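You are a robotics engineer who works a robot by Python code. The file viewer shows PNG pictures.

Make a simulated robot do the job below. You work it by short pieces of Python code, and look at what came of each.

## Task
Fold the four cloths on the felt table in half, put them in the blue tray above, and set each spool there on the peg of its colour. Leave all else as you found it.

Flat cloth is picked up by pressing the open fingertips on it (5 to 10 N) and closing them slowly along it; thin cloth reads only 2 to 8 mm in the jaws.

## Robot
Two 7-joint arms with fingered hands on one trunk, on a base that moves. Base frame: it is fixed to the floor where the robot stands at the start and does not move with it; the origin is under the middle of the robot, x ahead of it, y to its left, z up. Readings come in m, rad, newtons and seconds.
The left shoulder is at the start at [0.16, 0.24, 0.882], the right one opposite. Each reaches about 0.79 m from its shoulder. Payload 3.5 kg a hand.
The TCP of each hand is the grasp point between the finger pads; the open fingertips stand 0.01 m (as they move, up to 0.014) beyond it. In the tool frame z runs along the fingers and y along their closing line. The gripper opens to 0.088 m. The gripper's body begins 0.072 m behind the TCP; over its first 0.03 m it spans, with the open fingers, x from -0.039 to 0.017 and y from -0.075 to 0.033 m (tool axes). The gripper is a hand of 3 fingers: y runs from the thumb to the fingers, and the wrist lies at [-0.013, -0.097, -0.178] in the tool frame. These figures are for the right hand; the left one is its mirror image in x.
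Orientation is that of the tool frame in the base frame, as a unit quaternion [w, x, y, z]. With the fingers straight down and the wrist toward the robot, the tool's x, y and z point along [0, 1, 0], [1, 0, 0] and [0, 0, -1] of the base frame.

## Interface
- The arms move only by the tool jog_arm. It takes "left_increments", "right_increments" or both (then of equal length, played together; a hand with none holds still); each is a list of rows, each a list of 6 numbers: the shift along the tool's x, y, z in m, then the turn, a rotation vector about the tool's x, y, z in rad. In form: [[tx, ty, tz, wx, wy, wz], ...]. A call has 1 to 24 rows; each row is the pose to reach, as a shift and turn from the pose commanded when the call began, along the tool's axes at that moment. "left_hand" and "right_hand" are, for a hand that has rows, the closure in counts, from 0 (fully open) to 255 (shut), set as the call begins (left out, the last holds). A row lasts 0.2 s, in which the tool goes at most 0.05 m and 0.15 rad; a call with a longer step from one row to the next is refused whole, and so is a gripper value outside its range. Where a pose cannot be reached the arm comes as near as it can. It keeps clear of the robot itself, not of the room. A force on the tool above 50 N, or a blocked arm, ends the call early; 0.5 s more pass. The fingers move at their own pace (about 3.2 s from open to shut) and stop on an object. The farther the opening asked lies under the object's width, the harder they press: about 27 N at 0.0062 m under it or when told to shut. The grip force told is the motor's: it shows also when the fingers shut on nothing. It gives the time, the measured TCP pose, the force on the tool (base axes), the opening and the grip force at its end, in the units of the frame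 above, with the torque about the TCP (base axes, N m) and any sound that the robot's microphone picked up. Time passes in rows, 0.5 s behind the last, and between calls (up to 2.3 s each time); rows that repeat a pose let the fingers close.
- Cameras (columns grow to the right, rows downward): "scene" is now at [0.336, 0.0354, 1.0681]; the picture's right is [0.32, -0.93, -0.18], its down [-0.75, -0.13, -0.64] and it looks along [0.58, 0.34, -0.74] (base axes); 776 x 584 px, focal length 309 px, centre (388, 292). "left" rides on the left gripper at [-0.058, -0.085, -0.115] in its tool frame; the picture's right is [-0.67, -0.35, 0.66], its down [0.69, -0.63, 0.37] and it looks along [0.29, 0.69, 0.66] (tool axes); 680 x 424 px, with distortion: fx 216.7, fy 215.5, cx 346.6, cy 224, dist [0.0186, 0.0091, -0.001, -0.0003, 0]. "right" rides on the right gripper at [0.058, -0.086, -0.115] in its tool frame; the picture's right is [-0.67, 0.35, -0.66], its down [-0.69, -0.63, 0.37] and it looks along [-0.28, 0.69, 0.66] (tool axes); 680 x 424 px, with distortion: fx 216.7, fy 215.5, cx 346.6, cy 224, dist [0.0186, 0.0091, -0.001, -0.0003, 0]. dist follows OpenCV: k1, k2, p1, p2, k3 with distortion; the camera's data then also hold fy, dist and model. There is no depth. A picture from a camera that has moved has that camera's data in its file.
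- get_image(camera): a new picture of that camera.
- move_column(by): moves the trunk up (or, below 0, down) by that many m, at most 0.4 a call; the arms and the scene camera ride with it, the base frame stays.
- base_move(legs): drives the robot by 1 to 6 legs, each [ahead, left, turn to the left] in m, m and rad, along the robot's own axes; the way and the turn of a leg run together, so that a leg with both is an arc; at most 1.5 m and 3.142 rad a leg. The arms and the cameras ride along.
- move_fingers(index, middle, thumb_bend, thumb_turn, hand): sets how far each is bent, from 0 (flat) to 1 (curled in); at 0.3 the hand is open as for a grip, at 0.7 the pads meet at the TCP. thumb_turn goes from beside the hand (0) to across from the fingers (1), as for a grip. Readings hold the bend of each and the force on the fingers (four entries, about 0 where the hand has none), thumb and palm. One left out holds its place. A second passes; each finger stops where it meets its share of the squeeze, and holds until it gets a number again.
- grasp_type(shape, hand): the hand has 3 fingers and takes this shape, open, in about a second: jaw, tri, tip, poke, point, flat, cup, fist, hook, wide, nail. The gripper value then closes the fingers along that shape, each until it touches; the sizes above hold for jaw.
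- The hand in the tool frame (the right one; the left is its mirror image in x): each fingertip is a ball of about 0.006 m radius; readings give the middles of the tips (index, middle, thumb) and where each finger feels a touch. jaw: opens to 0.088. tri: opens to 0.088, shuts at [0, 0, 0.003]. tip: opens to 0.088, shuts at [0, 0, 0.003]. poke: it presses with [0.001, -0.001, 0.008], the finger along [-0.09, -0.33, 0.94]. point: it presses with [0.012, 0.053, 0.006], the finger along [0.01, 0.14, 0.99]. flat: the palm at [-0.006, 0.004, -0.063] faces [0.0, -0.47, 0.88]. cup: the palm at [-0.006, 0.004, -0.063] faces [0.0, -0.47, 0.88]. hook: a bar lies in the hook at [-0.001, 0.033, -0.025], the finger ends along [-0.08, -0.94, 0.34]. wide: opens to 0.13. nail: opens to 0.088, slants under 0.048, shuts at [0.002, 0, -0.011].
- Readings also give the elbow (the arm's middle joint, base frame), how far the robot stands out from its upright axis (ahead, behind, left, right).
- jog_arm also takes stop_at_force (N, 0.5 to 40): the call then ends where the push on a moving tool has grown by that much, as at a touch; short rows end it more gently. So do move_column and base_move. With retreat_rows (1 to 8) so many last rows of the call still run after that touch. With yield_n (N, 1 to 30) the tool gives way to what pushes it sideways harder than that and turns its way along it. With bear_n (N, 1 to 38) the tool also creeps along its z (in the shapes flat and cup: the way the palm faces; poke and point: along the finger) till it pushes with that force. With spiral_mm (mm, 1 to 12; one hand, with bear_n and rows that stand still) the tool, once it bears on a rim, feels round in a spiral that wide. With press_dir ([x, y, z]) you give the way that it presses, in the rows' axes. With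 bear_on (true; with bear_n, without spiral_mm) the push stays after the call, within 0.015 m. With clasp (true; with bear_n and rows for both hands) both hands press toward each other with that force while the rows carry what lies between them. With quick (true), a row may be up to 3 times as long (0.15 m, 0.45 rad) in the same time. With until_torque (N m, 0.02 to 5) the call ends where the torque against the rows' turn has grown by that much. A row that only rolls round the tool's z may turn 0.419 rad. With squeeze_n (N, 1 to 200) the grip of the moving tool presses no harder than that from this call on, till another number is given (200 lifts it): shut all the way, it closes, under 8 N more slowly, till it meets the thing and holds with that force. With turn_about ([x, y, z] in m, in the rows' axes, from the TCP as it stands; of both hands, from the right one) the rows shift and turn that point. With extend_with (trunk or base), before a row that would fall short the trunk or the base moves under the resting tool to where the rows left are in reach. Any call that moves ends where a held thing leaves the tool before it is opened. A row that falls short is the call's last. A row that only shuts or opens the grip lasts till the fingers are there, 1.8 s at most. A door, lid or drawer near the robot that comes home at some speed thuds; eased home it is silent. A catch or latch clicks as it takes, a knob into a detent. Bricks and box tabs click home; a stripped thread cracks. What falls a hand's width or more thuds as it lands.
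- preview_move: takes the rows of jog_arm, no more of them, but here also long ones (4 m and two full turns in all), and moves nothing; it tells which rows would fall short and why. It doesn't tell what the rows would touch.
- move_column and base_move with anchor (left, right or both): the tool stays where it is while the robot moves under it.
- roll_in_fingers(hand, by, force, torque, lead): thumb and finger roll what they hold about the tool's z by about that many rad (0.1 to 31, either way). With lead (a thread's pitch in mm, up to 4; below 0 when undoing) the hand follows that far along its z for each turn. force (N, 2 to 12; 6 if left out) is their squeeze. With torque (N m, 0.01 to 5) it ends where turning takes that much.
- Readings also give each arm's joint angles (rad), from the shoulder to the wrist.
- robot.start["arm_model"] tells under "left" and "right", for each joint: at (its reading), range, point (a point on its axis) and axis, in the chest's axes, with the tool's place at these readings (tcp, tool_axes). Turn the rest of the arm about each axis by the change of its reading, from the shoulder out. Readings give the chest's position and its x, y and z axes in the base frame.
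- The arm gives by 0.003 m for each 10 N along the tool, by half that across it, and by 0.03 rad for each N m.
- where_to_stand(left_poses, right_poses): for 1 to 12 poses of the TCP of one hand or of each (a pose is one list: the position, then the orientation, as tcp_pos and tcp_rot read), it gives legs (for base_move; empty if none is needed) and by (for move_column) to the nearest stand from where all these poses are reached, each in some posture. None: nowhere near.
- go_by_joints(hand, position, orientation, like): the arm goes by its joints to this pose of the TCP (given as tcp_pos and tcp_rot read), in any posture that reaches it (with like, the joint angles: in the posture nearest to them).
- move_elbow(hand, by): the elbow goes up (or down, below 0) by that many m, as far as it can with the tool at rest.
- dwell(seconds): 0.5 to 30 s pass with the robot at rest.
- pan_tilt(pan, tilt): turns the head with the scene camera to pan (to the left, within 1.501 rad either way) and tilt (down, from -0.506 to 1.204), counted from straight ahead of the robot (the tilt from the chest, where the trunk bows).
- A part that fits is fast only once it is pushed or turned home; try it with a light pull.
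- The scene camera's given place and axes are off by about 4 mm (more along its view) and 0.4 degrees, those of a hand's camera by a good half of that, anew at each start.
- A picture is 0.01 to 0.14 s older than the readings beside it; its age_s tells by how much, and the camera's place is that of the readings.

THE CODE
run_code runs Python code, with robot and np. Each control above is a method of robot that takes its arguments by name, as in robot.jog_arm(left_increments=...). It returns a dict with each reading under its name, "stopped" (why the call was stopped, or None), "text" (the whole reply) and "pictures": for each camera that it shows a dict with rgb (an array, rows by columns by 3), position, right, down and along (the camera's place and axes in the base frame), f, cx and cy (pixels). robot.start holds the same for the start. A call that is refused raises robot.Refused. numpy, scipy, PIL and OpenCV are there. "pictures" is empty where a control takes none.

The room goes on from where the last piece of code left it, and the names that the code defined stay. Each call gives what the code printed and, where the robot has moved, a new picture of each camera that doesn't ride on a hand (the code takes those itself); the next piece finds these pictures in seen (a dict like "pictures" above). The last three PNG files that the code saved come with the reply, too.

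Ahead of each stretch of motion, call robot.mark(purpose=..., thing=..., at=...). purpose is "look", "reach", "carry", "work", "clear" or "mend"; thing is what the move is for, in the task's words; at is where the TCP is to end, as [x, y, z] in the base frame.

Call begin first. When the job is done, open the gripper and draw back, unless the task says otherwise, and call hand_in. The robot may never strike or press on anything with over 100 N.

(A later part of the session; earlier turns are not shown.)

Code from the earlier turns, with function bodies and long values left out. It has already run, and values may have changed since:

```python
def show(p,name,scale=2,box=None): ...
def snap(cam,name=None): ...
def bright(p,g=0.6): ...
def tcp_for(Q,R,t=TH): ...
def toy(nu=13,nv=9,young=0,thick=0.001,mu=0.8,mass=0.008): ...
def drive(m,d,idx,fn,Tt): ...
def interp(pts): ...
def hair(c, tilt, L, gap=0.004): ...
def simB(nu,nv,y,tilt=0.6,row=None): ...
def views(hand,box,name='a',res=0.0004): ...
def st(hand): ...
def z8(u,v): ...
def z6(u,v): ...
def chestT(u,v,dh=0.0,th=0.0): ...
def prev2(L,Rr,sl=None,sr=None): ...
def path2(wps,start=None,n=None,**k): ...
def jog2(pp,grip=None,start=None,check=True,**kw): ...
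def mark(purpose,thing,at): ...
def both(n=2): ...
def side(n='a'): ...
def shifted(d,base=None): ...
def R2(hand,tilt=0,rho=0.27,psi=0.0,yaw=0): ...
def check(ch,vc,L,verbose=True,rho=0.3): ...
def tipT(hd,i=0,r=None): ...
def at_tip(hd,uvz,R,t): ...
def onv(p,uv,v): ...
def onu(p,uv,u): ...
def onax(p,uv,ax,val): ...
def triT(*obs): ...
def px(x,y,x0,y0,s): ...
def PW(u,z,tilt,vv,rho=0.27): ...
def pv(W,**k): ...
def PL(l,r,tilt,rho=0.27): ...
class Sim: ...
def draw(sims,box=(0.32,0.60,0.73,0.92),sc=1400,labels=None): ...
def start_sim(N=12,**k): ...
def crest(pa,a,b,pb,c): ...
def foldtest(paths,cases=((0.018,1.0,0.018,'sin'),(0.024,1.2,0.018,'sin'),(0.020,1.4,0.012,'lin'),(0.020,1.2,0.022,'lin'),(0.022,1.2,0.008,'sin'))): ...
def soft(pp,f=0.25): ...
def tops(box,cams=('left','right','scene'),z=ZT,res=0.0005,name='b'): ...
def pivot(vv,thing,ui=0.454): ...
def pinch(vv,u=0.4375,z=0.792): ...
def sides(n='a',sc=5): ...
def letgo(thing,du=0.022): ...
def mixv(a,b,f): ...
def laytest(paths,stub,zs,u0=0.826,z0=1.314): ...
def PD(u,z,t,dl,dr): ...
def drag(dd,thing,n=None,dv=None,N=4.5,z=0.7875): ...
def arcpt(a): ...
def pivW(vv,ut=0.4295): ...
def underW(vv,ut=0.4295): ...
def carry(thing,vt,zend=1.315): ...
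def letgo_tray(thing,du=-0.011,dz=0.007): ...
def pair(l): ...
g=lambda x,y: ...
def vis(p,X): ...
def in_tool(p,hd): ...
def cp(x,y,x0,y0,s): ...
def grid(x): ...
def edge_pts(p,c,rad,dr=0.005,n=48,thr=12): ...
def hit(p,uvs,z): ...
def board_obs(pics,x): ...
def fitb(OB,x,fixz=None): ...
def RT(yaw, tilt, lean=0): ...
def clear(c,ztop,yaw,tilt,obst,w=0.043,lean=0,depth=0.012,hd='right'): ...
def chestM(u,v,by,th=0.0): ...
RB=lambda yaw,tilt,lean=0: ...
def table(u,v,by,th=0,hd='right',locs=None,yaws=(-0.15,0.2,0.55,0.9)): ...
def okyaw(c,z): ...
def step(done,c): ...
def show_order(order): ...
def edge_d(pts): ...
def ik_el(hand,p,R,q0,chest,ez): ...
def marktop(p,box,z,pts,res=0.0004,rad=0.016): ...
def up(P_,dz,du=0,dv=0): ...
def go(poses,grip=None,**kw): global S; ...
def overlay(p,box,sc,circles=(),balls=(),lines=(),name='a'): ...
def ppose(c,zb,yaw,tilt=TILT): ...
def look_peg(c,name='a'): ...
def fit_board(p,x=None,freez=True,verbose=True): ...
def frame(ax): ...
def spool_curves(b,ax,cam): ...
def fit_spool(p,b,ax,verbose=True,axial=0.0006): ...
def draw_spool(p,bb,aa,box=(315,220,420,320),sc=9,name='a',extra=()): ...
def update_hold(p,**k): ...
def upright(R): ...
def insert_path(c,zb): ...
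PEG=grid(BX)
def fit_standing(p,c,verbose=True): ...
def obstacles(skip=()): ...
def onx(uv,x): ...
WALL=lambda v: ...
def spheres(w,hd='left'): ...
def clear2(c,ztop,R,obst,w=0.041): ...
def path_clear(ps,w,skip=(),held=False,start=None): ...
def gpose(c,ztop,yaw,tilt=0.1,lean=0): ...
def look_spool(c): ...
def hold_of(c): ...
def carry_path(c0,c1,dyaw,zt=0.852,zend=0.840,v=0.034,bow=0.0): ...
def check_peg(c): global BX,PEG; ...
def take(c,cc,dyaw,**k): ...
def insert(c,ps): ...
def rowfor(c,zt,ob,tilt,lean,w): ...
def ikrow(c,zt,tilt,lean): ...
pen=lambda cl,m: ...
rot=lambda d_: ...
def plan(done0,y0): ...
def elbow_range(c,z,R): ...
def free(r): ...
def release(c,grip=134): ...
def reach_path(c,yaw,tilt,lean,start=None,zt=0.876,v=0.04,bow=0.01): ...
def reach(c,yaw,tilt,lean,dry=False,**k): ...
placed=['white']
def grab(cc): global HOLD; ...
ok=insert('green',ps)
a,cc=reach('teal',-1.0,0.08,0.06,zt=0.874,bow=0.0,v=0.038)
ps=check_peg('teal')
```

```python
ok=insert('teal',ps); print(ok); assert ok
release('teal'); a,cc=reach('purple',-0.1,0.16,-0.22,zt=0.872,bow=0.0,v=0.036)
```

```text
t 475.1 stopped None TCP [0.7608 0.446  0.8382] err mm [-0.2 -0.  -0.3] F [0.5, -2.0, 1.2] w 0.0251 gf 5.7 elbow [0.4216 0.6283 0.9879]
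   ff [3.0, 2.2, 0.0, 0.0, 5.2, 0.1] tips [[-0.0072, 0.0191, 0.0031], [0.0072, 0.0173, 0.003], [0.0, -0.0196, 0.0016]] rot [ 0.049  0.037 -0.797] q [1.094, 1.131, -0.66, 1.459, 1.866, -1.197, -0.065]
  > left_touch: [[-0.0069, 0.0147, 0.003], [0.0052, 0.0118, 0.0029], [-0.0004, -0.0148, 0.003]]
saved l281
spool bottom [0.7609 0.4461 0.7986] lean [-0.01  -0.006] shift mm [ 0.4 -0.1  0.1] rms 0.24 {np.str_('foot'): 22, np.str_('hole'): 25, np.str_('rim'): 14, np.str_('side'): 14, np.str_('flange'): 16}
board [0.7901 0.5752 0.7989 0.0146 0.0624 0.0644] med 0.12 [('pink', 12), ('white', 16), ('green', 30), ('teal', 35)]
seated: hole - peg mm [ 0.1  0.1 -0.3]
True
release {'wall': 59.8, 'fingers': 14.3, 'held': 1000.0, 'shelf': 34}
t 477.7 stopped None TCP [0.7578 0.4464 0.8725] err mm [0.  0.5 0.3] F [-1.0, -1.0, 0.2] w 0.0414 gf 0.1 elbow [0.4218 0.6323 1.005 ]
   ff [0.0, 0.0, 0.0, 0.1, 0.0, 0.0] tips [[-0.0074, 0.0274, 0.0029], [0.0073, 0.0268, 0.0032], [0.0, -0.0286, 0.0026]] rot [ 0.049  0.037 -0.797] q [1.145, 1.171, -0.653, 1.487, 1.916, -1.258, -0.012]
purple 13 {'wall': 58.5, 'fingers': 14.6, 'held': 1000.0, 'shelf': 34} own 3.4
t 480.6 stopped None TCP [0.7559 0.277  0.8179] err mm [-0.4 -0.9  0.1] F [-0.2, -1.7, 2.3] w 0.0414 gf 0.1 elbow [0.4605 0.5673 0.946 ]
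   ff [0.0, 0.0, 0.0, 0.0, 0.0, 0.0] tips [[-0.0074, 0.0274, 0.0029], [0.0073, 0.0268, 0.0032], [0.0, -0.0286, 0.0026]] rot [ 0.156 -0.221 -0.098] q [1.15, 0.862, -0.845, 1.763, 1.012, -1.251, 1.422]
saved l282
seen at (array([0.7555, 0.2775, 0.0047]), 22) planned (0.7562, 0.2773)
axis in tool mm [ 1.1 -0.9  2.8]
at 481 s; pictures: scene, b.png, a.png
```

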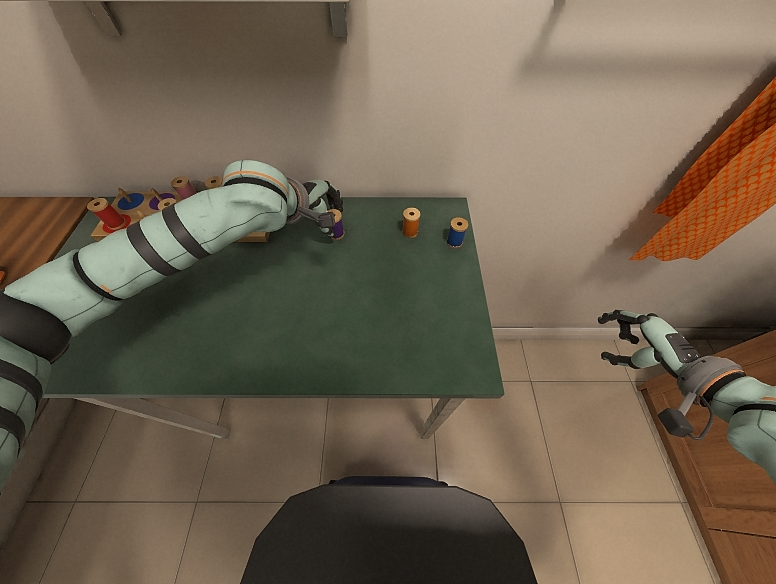

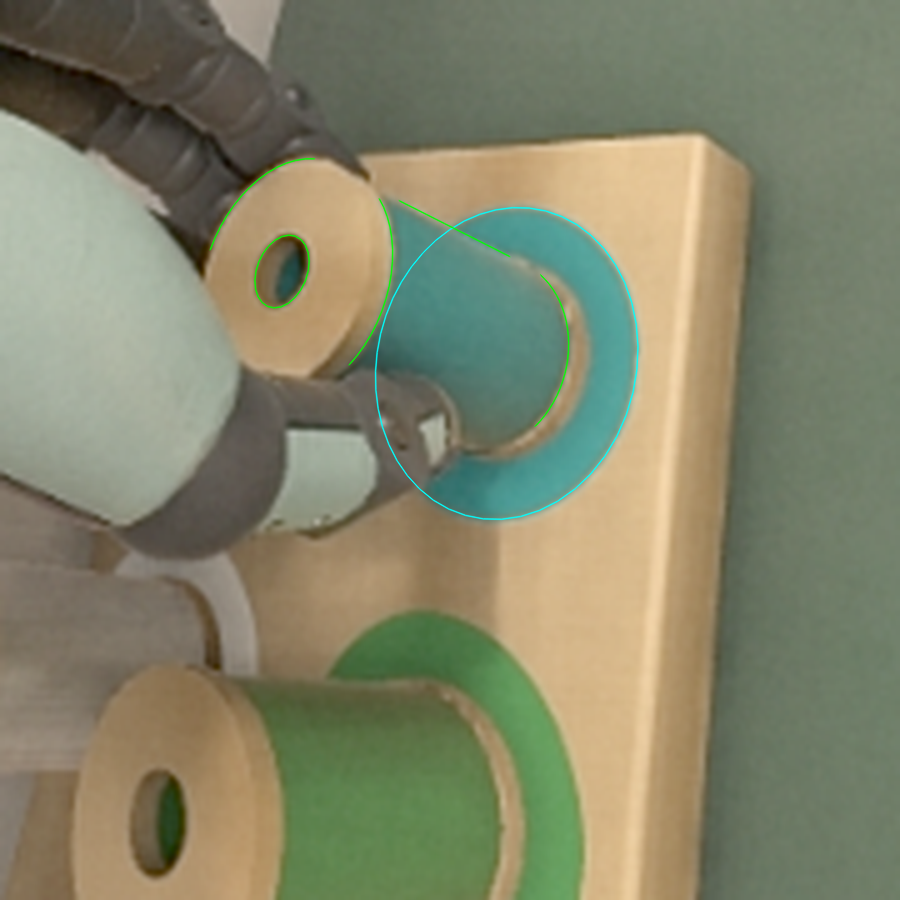

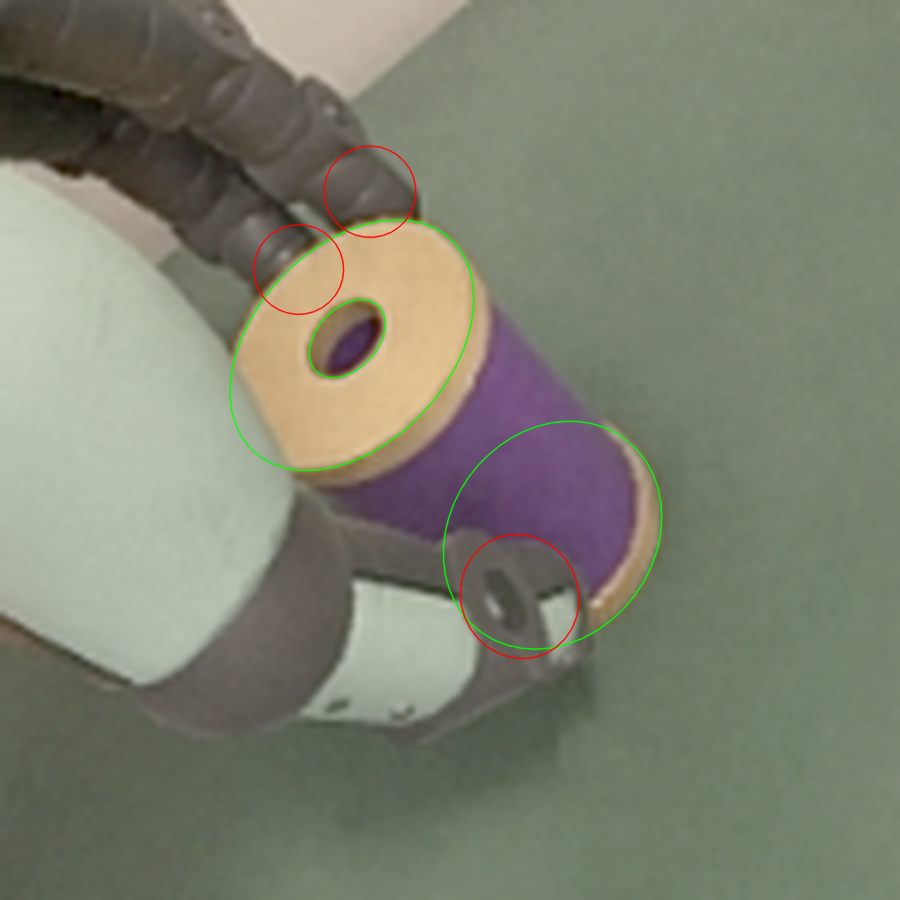

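```python
grab(cc); take('purple',cc,1.02,bow=0.012,zt=0.860,v=0.036); ps=check_peg('purple')
```

```text
t 482.4 stopped None TCP [0.7558 0.2769 0.818 ] err mm [-0.1 -0.1  0.1] F [-0.2, -1.7, 2.4] w 0.026 gf 6.0 elbow [0.4605 0.5673 0.946 ]
   ff [2.8, 3.0, 0.0, 0.0, 5.7, 0.0] tips [[-0.0077, 0.0188, 0.0032], [0.0068, 0.0186, 0.0031], [-0.0004, -0.0201, 0.0018]] rot [ 0.158 -0.22  -0.098] q [1.15, 0.862, -0.845, 1.765, 1.012, -1.251, 1.422]
  > left_touch: [[-0.0062, 0.0142, 0.0028], [0.0053, 0.0152, 0.003], [-0.0007, -0.015, 0.0037]]
carry 16 {'wall': 14.6, 'fingers': 33.5, 'held': 14.9, 'shelf': 23}
t 486.6 stopped None TCP [0.8219 0.6397 0.88  ] err mm [ 0.9 -0.4  0.3] F [0.0, 0.6, 0.4] w 0.0265 gf 5.6 elbow [0.4228 0.6333 1.015 ]
   ff [2.9, 2.8, 0.0, 0.0, 5.5, 0.0] tips [[-0.0077, 0.0188, 0.0032], [0.0068, 0.0186, 0.0031], [-0.0004, -0.0201, 0.0018]] rot [ 0.159 -0.217  0.918] q [1.183, 1.192, -0.735, 1.299, 1.089, -1.445, 1.799]
  > left_touch: [[-0.007, 0.0153, 0.0032], [0.0047, 0.0156, 0.0036], [-0.0014, -0.0151, 0.0027]]
saved l283
spool bottom [0.8209 0.6397 0.8412] lean [ 0.013 -0.008] shift mm [-0.3 -0.2  0.9] rms 0.5 {np.str_('foot'): 24, np.str_('hole'): 25, np.str_('rim'): 13, np.str_('side'): 12, np.str_('flange'): 15}
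board [0.7888 0.5726 0.7984 0.0125 0.0624 0.0644] med 0.18 [('blue', 18), ('purple', 39), ('pink', 34), ('white', 14), ('red', 37), ('orange', 36), ('yellow', 11)]
hole - peg mm [ 1.6  2.3 42.9]
insert [ 0.17 -0.23  0.92] {'wall': 14.4, 'fingers': 20.3, 'held': 1000.0, 'shelf': 47} open {'wall': 13.7, 'fingers': 19.9, 'held': 1000.0, 'shelf': 55}
at 487 s; pictures: scene, a.png
```

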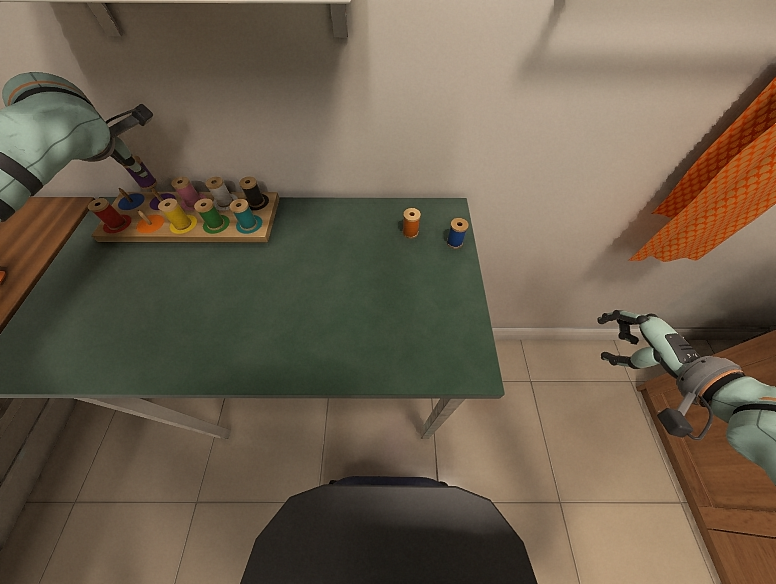

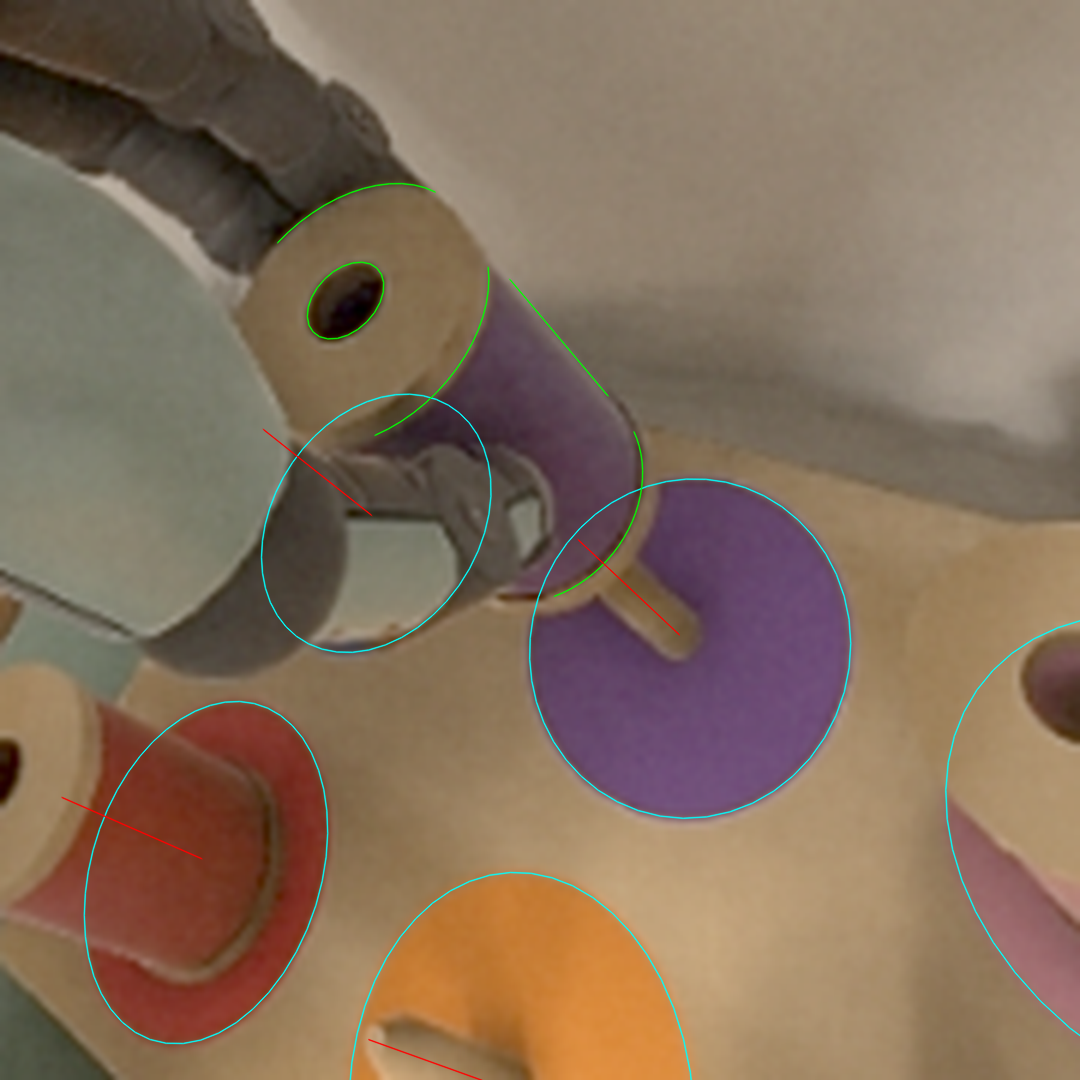

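```python
ok=insert('purple',ps); print(ok); assert ok
release('purple'); a,cc=reach('blue',-0.15,0.16,-0.22,zt=0.882,bow=0.008,v=0.044)
```

```text
t 489.1 stopped None TCP [0.8204 0.638  0.8376] err mm [0.9 0.5 0.2] F [1.2, -1.0, 0.5] w 0.0265 gf 5.7 elbow [0.4188 0.6325 0.995 ]
   ff [2.9, 2.8, 0.1, 0.0, 5.4, 0.0] tips [[-0.0077, 0.0188, 0.0032], [0.0068, 0.0186, 0.0031], [-0.0004, -0.0201, 0.0018]] rot [ 0.162 -0.235  0.921] q [1.108, 1.162, -0.745, 1.295, 0.998, -1.349, 1.836]
  > left_touch: [[-0.0074, 0.0147, 0.0031], [0.0053, 0.015, 0.0034], [-0.0018, -0.0151, 0.0028]]
saved l284
spool bottom [0.8208 0.6382 0.7983] lean [-0.012 -0.003] shift mm [ 0.8  0.5 -0.5] rms 0.37 {np.str_('foot'): 24, np.str_('hole'): 25, np.str_('rim'): 13, np.str_('side'): 8, np.str_('flange'): 16}
board [0.7889 0.5727 0.7981 0.0127 0.0624 0.0644] med 0.2 [('purple', 31), ('pink', 38), ('white', 14), ('red', 29), ('orange', 37), ('yellow', 12)]
seated: hole - peg mm [1.5 0.7 0.2]
True
release {'wall': 12.3, 'fingers': 19.0, 'held': 1000.0, 'shelf': 56}
t 491.7 stopped None TCP [0.817  0.6373 0.8714] err mm [-0.3 -0.7 -0.2] F [0.6, -0.9, 1.8] w 0.0412 gf 0.2 elbow [0.417  0.6366 1.009 ]
   ff [0.0, 0.0, 0.1, 0.0, 0.1, 0.0] tips [[-0.0076, 0.0263, 0.003], [0.0063, 0.0253, 0.0024], [-0.0002, -0.0272, 0.0022]] rot [ 0.163 -0.235  0.919] q [1.14, 1.201, -0.714, 1.339, 1.065, -1.428, 1.831]
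blue 20 {'wall': 17.5, 'fingers': 18.4, 'held': 1000.0, 'shelf': 44} own 3.4
t 496.7 stopped None TCP [0.7412 0.0459 0.8158] err mm [ 2.4  0.  -2. ] F [-0.2, -1.1, 2.3] w 0.0412 gf 0.0 elbow [0.5171 0.3811 0.955 ]
   ff [0.1, 0.0, 0.0, 0.0, 0.0, 0.1] tips [[-0.0076, 0.0263, 0.003], [0.0063, 0.0253, 0.0024], [-0.0002, -0.0272, 0.0022]] rot [ 0.164 -0.212 -0.142] q [1.459, 0.29, -1.075, 1.37, 0.874, -1.388, 1.703]
saved l285
seen at (array([0.7381, 0.0452, 0.0049]), 24) planned (0.7387, 0.0452)
axis in tool mm [-1.  -3.1  0.7]
at 497 s; pictures: scene, b.png, a.png
```

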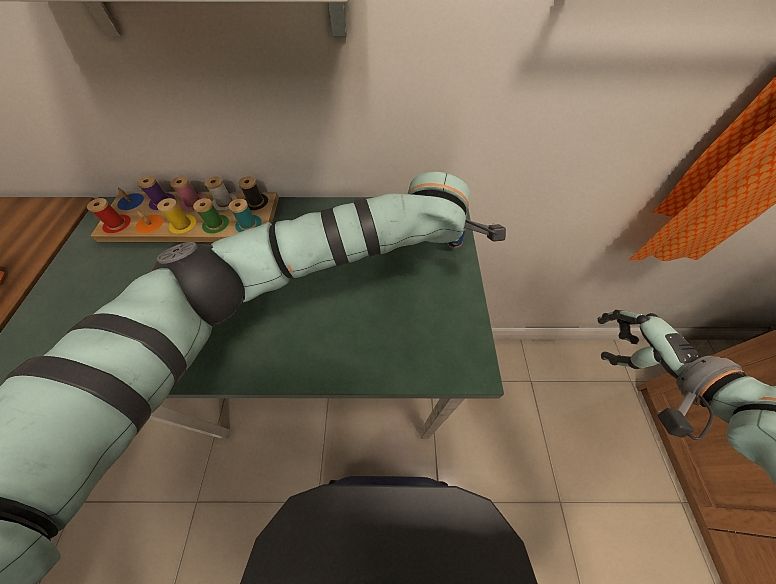

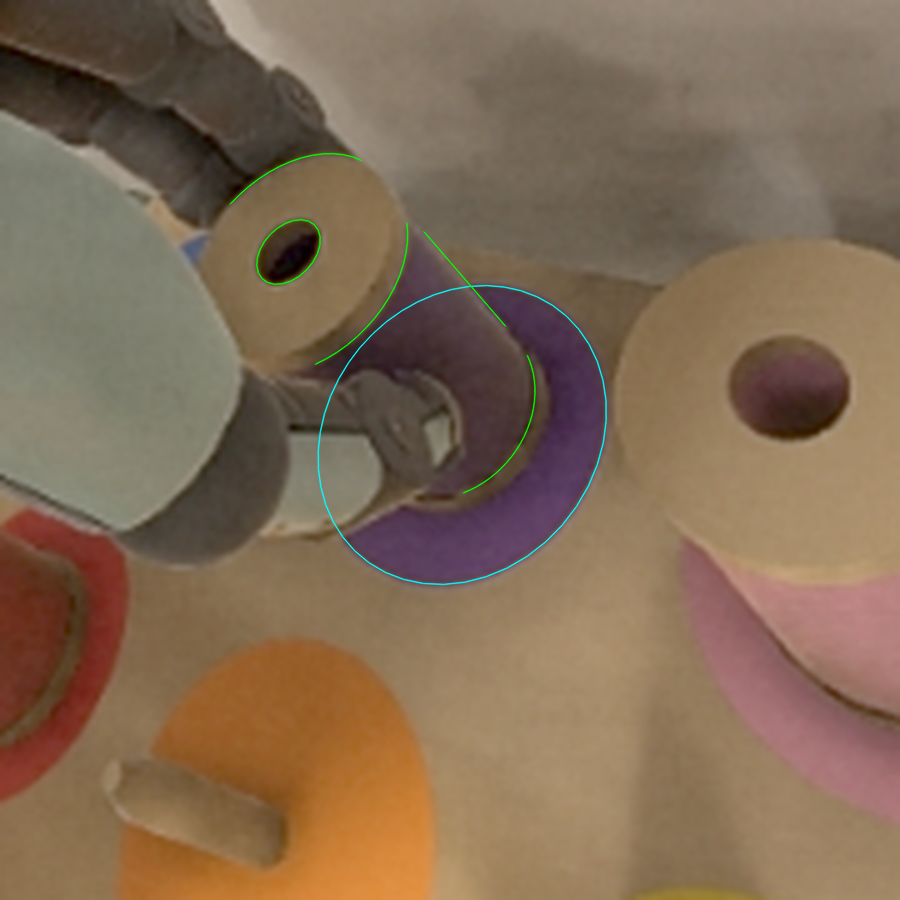

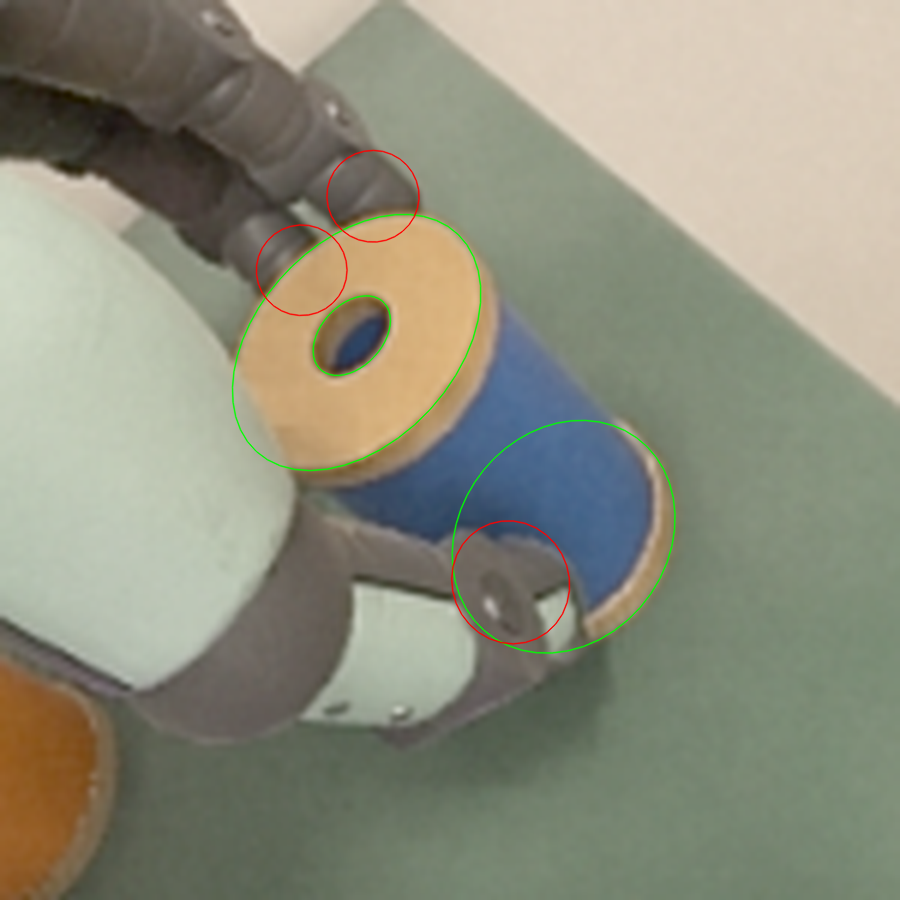

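```python
grab(cc); take('blue',cc,1.05,bow=0.012,zt=0.861,v=0.042); ps=check_peg('blue')
```

```text
t 498.0 stopped None TCP [0.7383 0.046  0.8173] err mm [ 0.1  0.2 -0.5] F [-0.4, -1.2, 2.1] w 0.0249 gf 4.4 elbow [0.5172 0.3821 0.954 ]
   ff [2.8, 1.7, 0.0, 0.0, 4.4, 0.0] tips [[-0.0072, 0.0187, 0.0035], [0.0069, 0.0182, 0.0025], [-0.0004, -0.0215, 0.0027]] rot [ 0.164 -0.212 -0.142] q [1.457, 0.293, -1.073, 1.386, 0.878, -1.401, 1.712]
  > left_touch: [[-0.0065, 0.0144, 0.0025], [0.0045, 0.014, 0.0039], [-0.0003, -0.0153, 0.0025]]
carry 22 {'wall': 16.7, 'fingers': 34.1, 'held': 16.1, 'shelf': 23}
t 503.4 stopped None TCP [0.8208 0.7018 0.878 ] err mm [ 3.  -0.6 -1. ] F [-1.4, -1.1, 0.0] w 0.0237 gf 6.1 elbow [0.4152 0.6407 1.015 ]
   ff [3.5, 2.8, 0.0, 0.0, 6.2, 0.0] tips [[-0.0078, 0.0185, 0.0037], [0.0068, 0.0174, 0.0044], [-0.0001, -0.0203, 0.0028]] rot [ 0.164 -0.213  0.901] q [1.152, 1.223, -0.681, 1.14, 1.096, -1.276, 1.562]
  > left_touch: [[-0.0061, 0.0141, 0.0024], [0.0043, 0.0141, 0.0045], [0.0003, -0.0156, 0.0034]]
saved l286
spool bottom [0.8218 0.7003 0.8399] lean [-0.042 -0.017] shift mm [ 0.3 -0.8  0.9] rms 0.41 {np.str_('foot'): 24, np.str_('hole'): 25, np.str_('rim'): 14, np.str_('side'): 13, np.str_('flange'): 15}
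board [0.7887 0.5722 0.7982 0.0127 0.0624 0.0644] med 0.22 [('blue', 40), ('purple', 33), ('pink', 14), ('red', 27), ('orange', 14)]
hole - peg mm [ 3.5 -1.1 41.7]
insert [ 0.13 -0.19  0.9 ] {'wall': 13.7, 'fingers': 16.1, 'held': 1000.0, 'shelf': 45} open {'wall': 12.6, 'fingers': 19.4, 'held': 1000.0, 'shelf': 50}
at 503 s; pictures: scene, a.png
```

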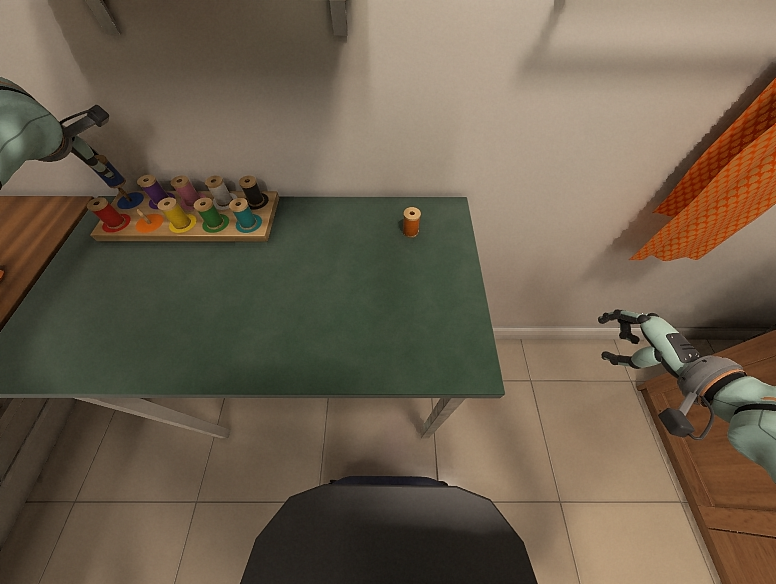

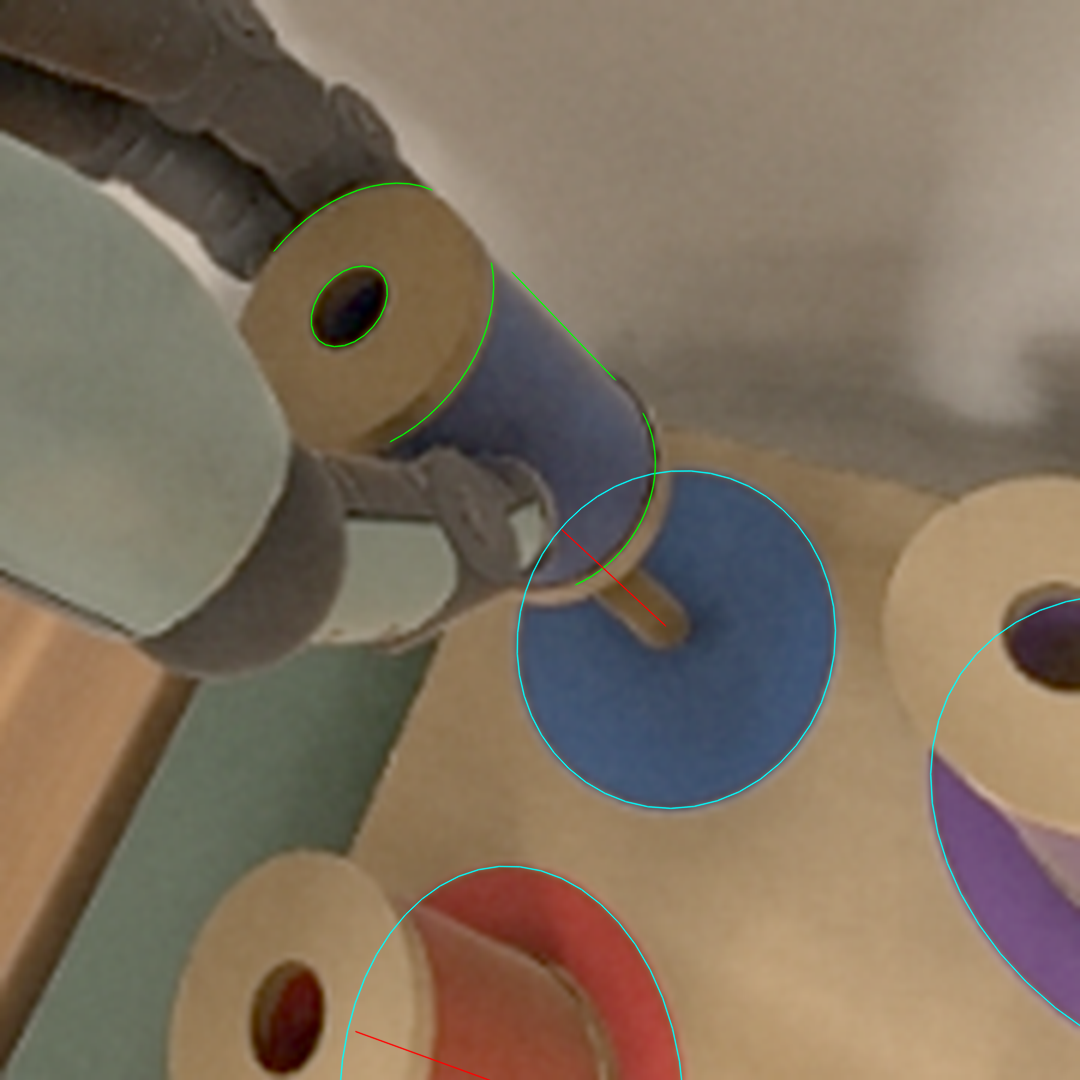

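```python
ok=insert('blue',ps); print(ok); assert ok
placed.append('blue')
for o in [(0.1,0),(0.1,-0.12),(0.2,-0.1)]:
    print(o,[ (y_,round(1000*clear2(PEG['orange'],0.8488,RT(y_,*o),obstacles(('orange','porange')),0.040)[1])) for y_ in (0.4,0.5,0.6,0.7,0.8,0.9)])
placed.remove('blue')
release('blue'); a,cc=reach('orange',0.05,0.12,-0.08,zt=0.882,bow=0.008,v=0.043)
```

```text
t 506.0 stopped None TCP [0.8188 0.7032 0.8371] err mm [ 0.1 -0.1  0.6] F [-1.2, -0.2, 1.9] w 0.0223 gf 5.9 elbow [0.4179 0.6345 0.999 ]
   ff [3.1, 2.7, 0.0, 0.1, 6.2, 0.0] tips [[-0.0072, 0.0163, 0.0042], [0.0076, 0.0168, 0.0034], [0.0011, -0.0207, 0.0021]] rot [ 0.135 -0.193  0.898] q [1.115, 1.175, -0.693, 1.082, 1.065, -1.218, 1.539]
  > left_touch: [[-0.0056, 0.0139, 0.0031], [0.005, 0.0141, 0.0029], [0.0008, -0.016, 0.0028]]
saved l287
spool bottom [0.8164 0.6992 0.8007] lean [0.015 0.003] shift mm [-2.1 -2.2  1.7] rms 0.42 {np.str_('foot'): 23, np.str_('hole'): 25, np.str_('rim'): 13, np.str_('side'): 9, np.str_('flange'): 14}
board [0.7888 0.5724 0.7977 0.0122 0.0624 0.0644] med 0.23 [('blue', 35), ('purple', 37), ('pink', 16), ('red', 28), ('orange', 18)]
seated: hole - peg mm [-2.1 -2.4  3.1]
False
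Traceback (most recent call last):
  File "code216", line 1, in <module>
    ok=insert('blue',ps); print(ok); assert ok
                                            ^^
AssertionError
at 506 s; pictures: scene, b.png
```

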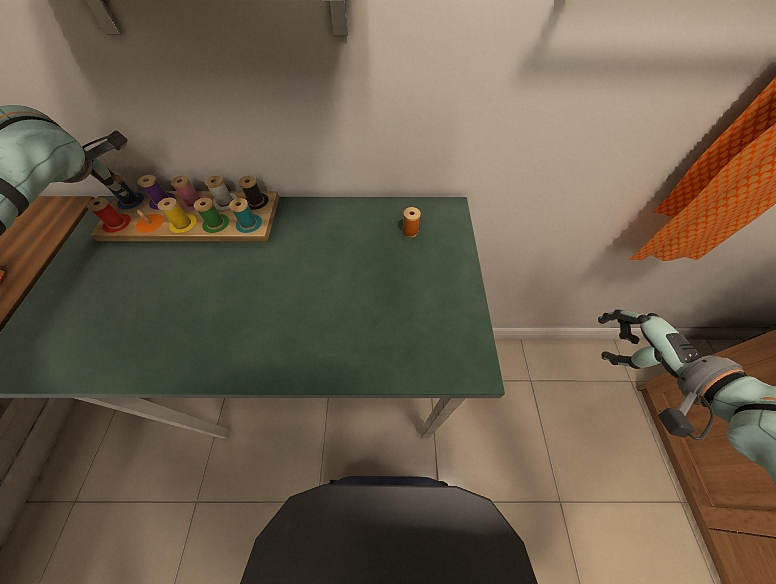

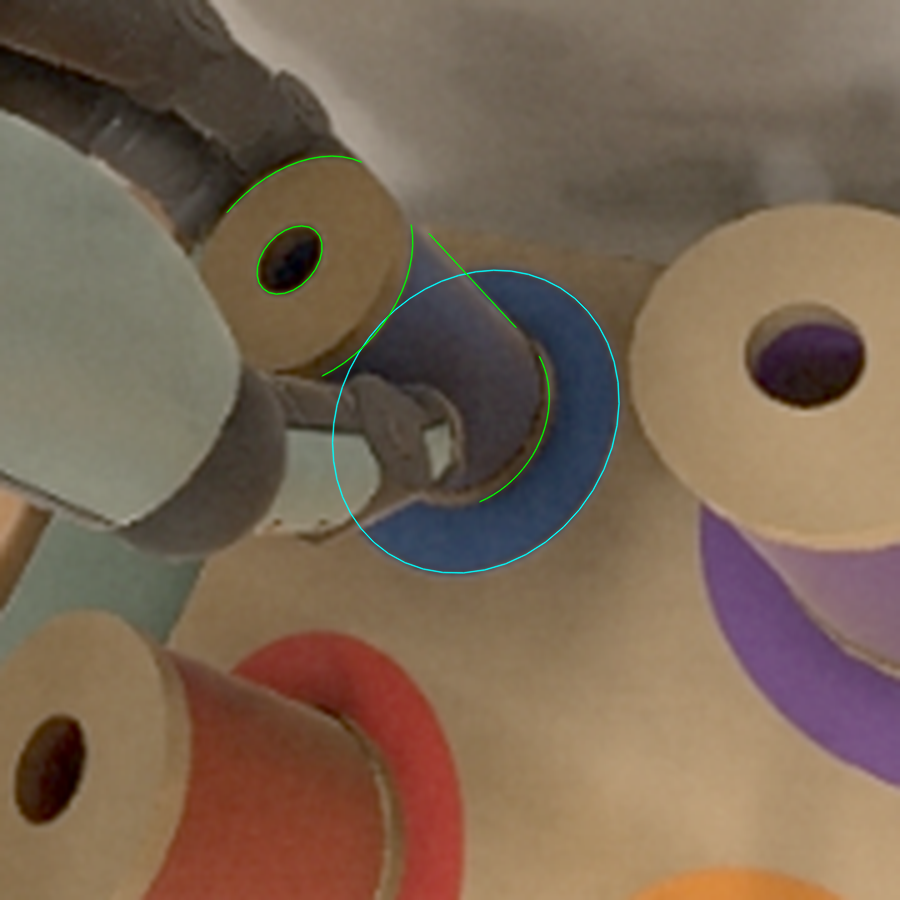

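```python
placed.append('blue')
for o in [(0.1,0),(0.1,-0.12),(0.2,-0.1)]:
    print(o,[ (y_,round(1000*clear2(PEG['orange'],0.8488,RT(y_,*o),obstacles(('orange','porange')),0.040)[1])) for y_ in (0.4,0.5,0.6,0.7,0.8,0.9)])
placed.remove('blue')
release('blue'); a_=snap('left'); show(bright(a_),'b',4,(280,200,520,420))
a,cc=reach('orange',0.05,0.12,-0.08,zt=0.882,bow=0.008,v=0.043)
```

```text
(0.1, 0) [(0.4, 7), (0.5, 9), (0.6, 10), (0.7, 13), (0.8, 15), (0.9, 12)]
(0.1, -0.12) [(0.4, 8), (0.5, 10), (0.6, 12), (0.7, 14), (0.8, 13), (0.9, 10)]
(0.2, -0.1) [(0.4, 10), (0.5, 11), (0.6, 13), (0.7, 15), (0.8, 15), (0.9, 12)]
release {'wall': 12.0, 'fingers': 16.3, 'held': 1000.0, 'shelf': 51}
t 508.7 stopped None TCP [0.8156 0.7029 0.8708] err mm [-0.2 -0.2 -0.3] F [-1.0, -0.9, -1.1] w 0.0389 gf 0.1 elbow [0.4151 0.6397 1.012 ]
   ff [0.1, 0.1, 0.0, 0.0, 0.0, 0.1] tips [[-0.0087, 0.0277, 0.0042], [0.0081, 0.0263, 0.0037], [0.0002, -0.0283, 0.0031]] rot [ 0.137 -0.193  0.898] q [1.141, 1.216, -0.665, 1.129, 1.121, -1.3, 1.541]
saved l288
orange 20 {'wall': 16.8, 'fingers': 17.8, 'held': 1000.0, 'shelf': 36} own 3.6
t 513.6 stopped None TCP [0.7649 0.132  0.8201] err mm [1.8 0.5 2.3] F [-0.3, -0.8, 2.0] w 0.0391 gf 0.0 elbow [0.5207 0.413  0.963 ]
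   ff [0.0, 0.0, 0.0, 0.0, 0.1, 0.1] tips [[-0.0087, 0.0277, 0.0042], [0.0081, 0.0263, 0.0037], [0.0002, -0.0283, 0.0031]] rot [ 0.116 -0.083  0.052] q [1.457, 0.4, -1.044, 1.415, 0.997, -1.663, 1.824]
saved l289
seen at (array([0.7623, 0.1314, 0.005 ]), 24) planned (0.763, 0.1312)
axis in tool mm [-0.  -3.2  5. ]
at 514 s; pictures: scene, b.png, a.png
```

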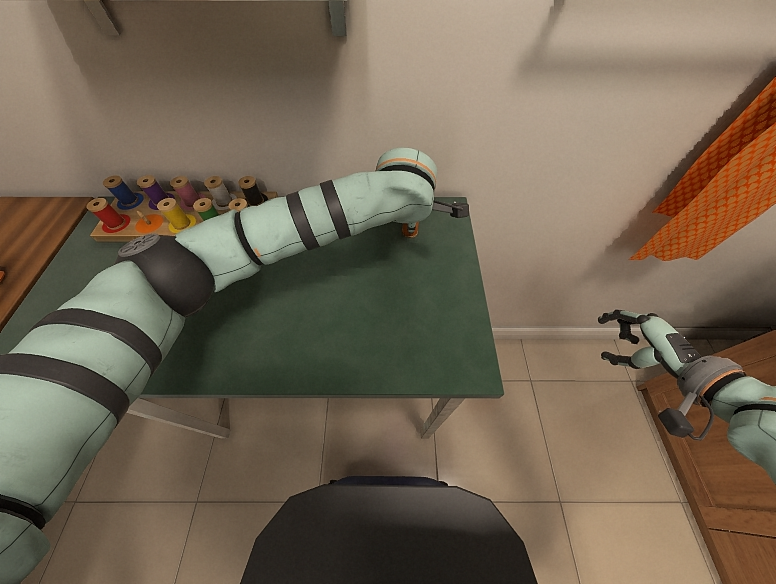

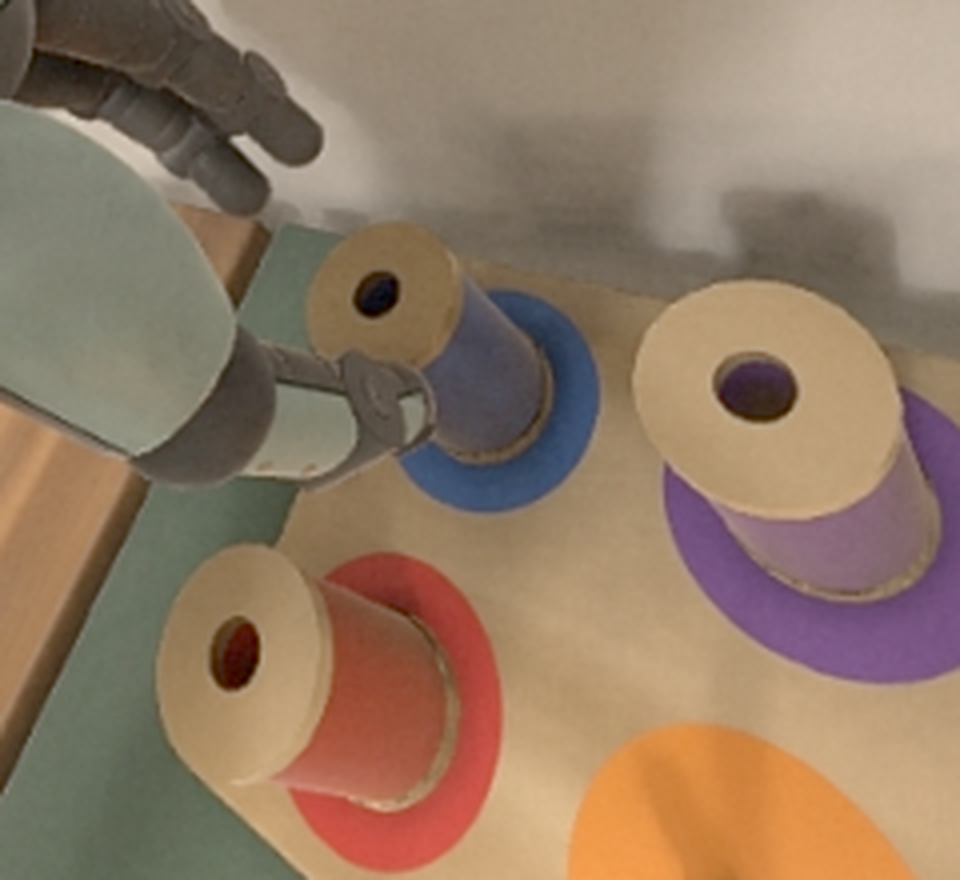

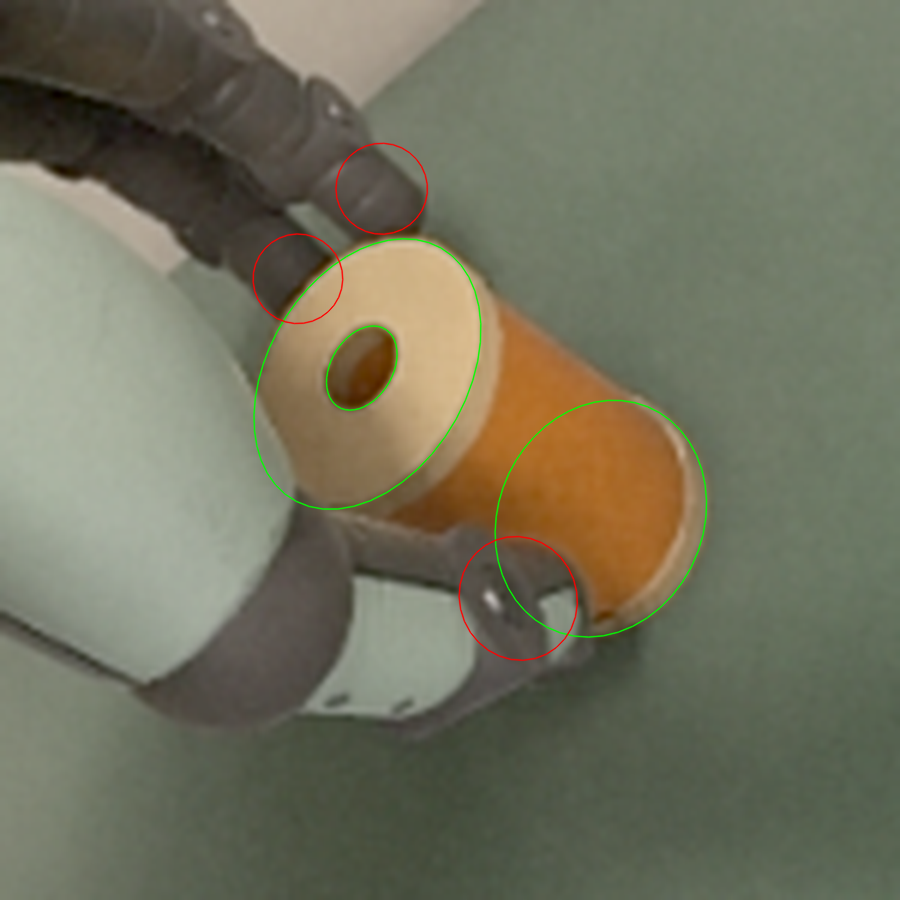

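```python
grab(cc); take('orange',cc,0.68,bow=0.006,zt=0.861,v=0.04); ps=check_peg('orange')
```

```text
t 514.9 stopped None TCP [0.762  0.1321 0.8182] err mm [-0.4  0.5  0.4] F [-0.4, -0.5, 1.1] w 0.0235 gf 5.5 elbow [0.5198 0.414  0.962 ]
   ff [3.5, 3.1, 0.0, 0.0, 6.4, 0.1] tips [[-0.0072, 0.0188, 0.0042], [0.007, 0.0181, 0.003], [0.0004, -0.0196, 0.003]] rot [ 0.116 -0.083  0.052] q [1.45, 0.401, -1.045, 1.428, 0.995, -1.67, 1.834]
  > left_touch: [[-0.0065, 0.015, 0.0035], [0.0056, 0.0151, 0.0027], [0.0009, -0.0152, 0.0025]]
carry 19 {'wall': 60.3, 'fingers': 33.9, 'held': 16.0, 'shelf': 11}
t 519.8 stopped None TCP [0.7555 0.6353 0.8795] err mm [-0.6 -1.3 -0.4] F [0.4, -2.2, 0.4] w 0.0232 gf 6.0 elbow [0.3745 0.6678 1.0261]
   ff [3.8, 2.7, 0.1, 0.0, 6.8, 0.1] tips [[-0.0087, 0.0181, 0.0028], [0.0085, 0.0181, 0.0026], [-0.0003, -0.0199, 0.0034]] rot [ 0.115 -0.084  0.73 ] q [1.014, 1.367, -0.63, 1.587, 1.246, -1.52, 1.691]
  > left_touch: [[-0.0065, 0.0141, 0.0027], [0.0065, 0.0138, 0.0037], [0.0, -0.0158, 0.0027]]
saved l290
spool bottom [0.7562 0.6351 0.8399] lean [-0.018 -0.009] shift mm [0.1 0.2 0.3] rms 0.43 {np.str_('foot'): 24, np.str_('hole'): 25, np.str_('rim'): 14, np.str_('side'): 13, np.str_('flange'): 16}
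board [0.7891 0.5729 0.7983 0.0128 0.0624 0.0644] med 0.15 [('blue', 24), ('purple', 37), ('pink', 33), ('white', 24), ('red', 11), ('orange', 43), ('yellow', 38), ('green', 23)]
hole - peg mm [-0.9 -1.8 41.6]
insert [ 0.1  -0.08  0.73] {'wall': 70.5, 'fingers': 16.2, 'held': 1000.0, 'shelf': 36} open {'wall': 69.0, 'fingers': 16.2, 'held': 1000.0, 'shelf': 40}
at 520 s; pictures: scene, a.png
```

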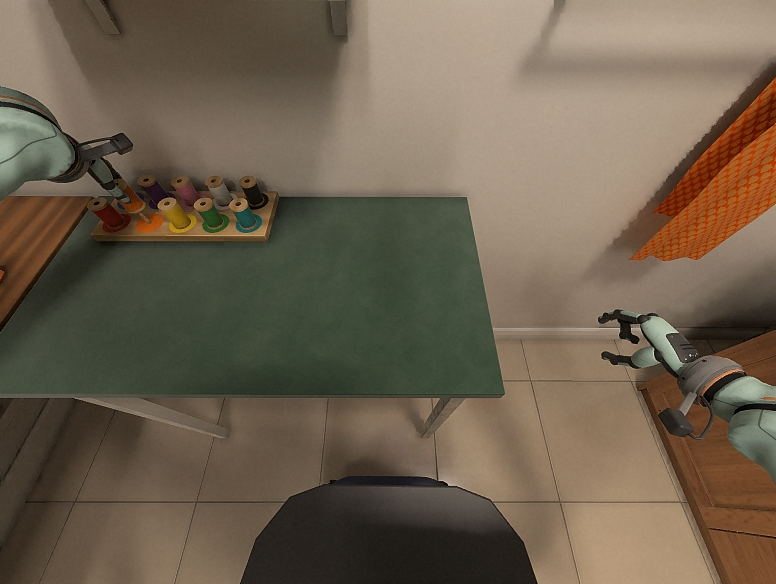

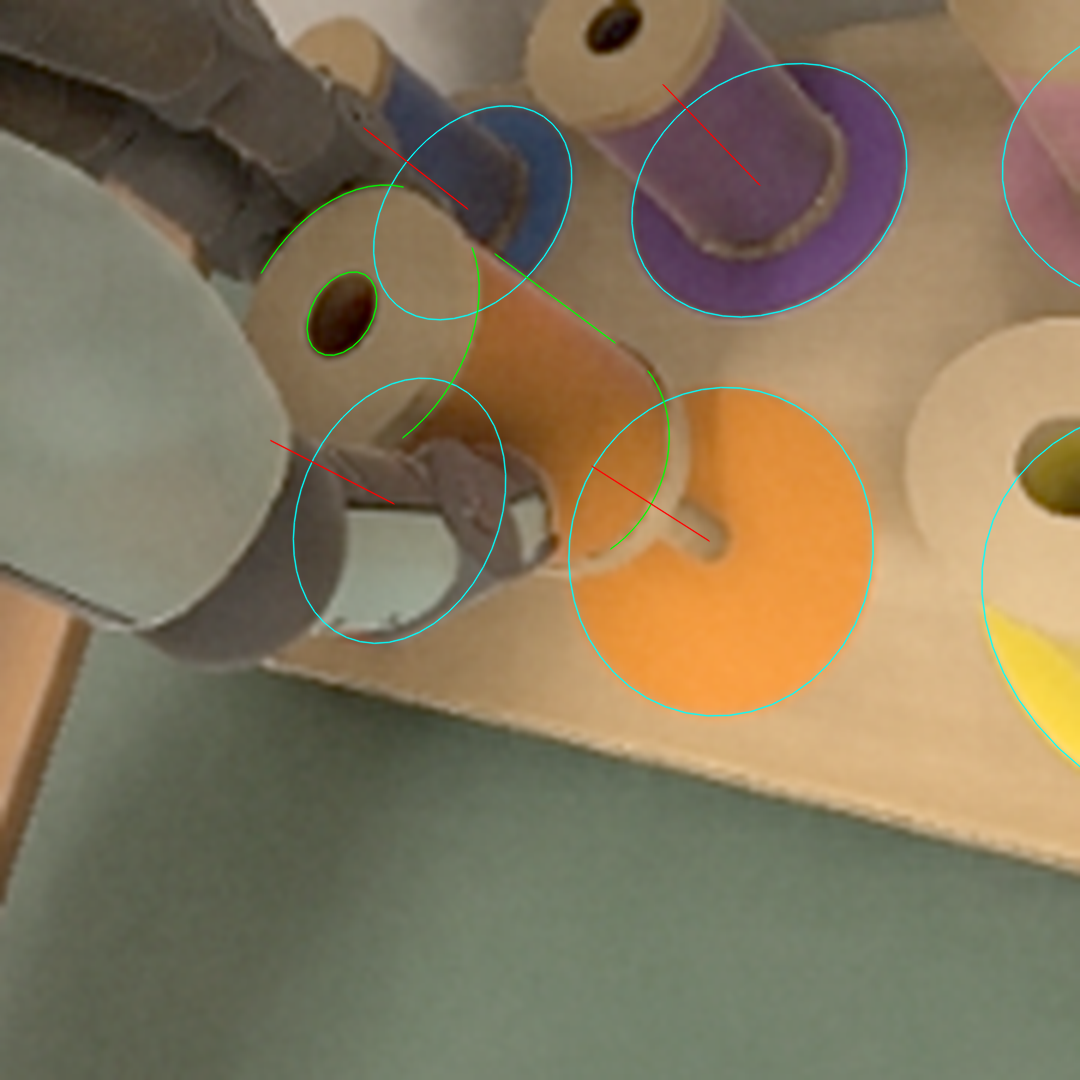

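```python
ok=insert('orange',ps); print(ok)
```

```text
t 522.4 stopped None TCP [0.7572 0.6379 0.8382] err mm [0.4 0.7 0.1] F [-1.1, -1.5, 0.0] w 0.0231 gf 5.8 elbow [0.3754 0.6647 1.007 ]
   ff [3.4, 3.1, 0.0, 0.1, 6.2, 0.1] tips [[-0.0087, 0.0181, 0.0028], [0.0086, 0.0179, 0.0042], [-0.0003, -0.0199, 0.0034]] rot [ 0.106 -0.077  0.728] q [0.962, 1.319, -0.651, 1.548, 1.159, -1.442, 1.684]
  > left_touch: [[-0.0059, 0.0139, 0.0026], [0.0072, 0.0135, 0.0031], [0.0009, -0.016, 0.0028]]
saved l291
spool bottom [0.7578 0.6387 0.7982] lean [-0.014 -0.015] shift mm [ 0.3  1.  -0.4] rms 0.16 {np.str_('foot'): 23, np.str_('hole'): 25, np.str_('rim'): 14, np.str_('side'): 13, np.str_('flange'): 16}
board [0.789  0.573  0.7988 0.0139 0.0624 0.0644] med 0.2 [('blue', 20), ('purple', 35), ('pink', 37), ('white', 24), ('orange', 36), ('yellow', 33), ('green', 20)]
seated: hole - peg mm [ 0.9  1.7 -0.6]
True
at 522 s; pictures: scene, b.png
```

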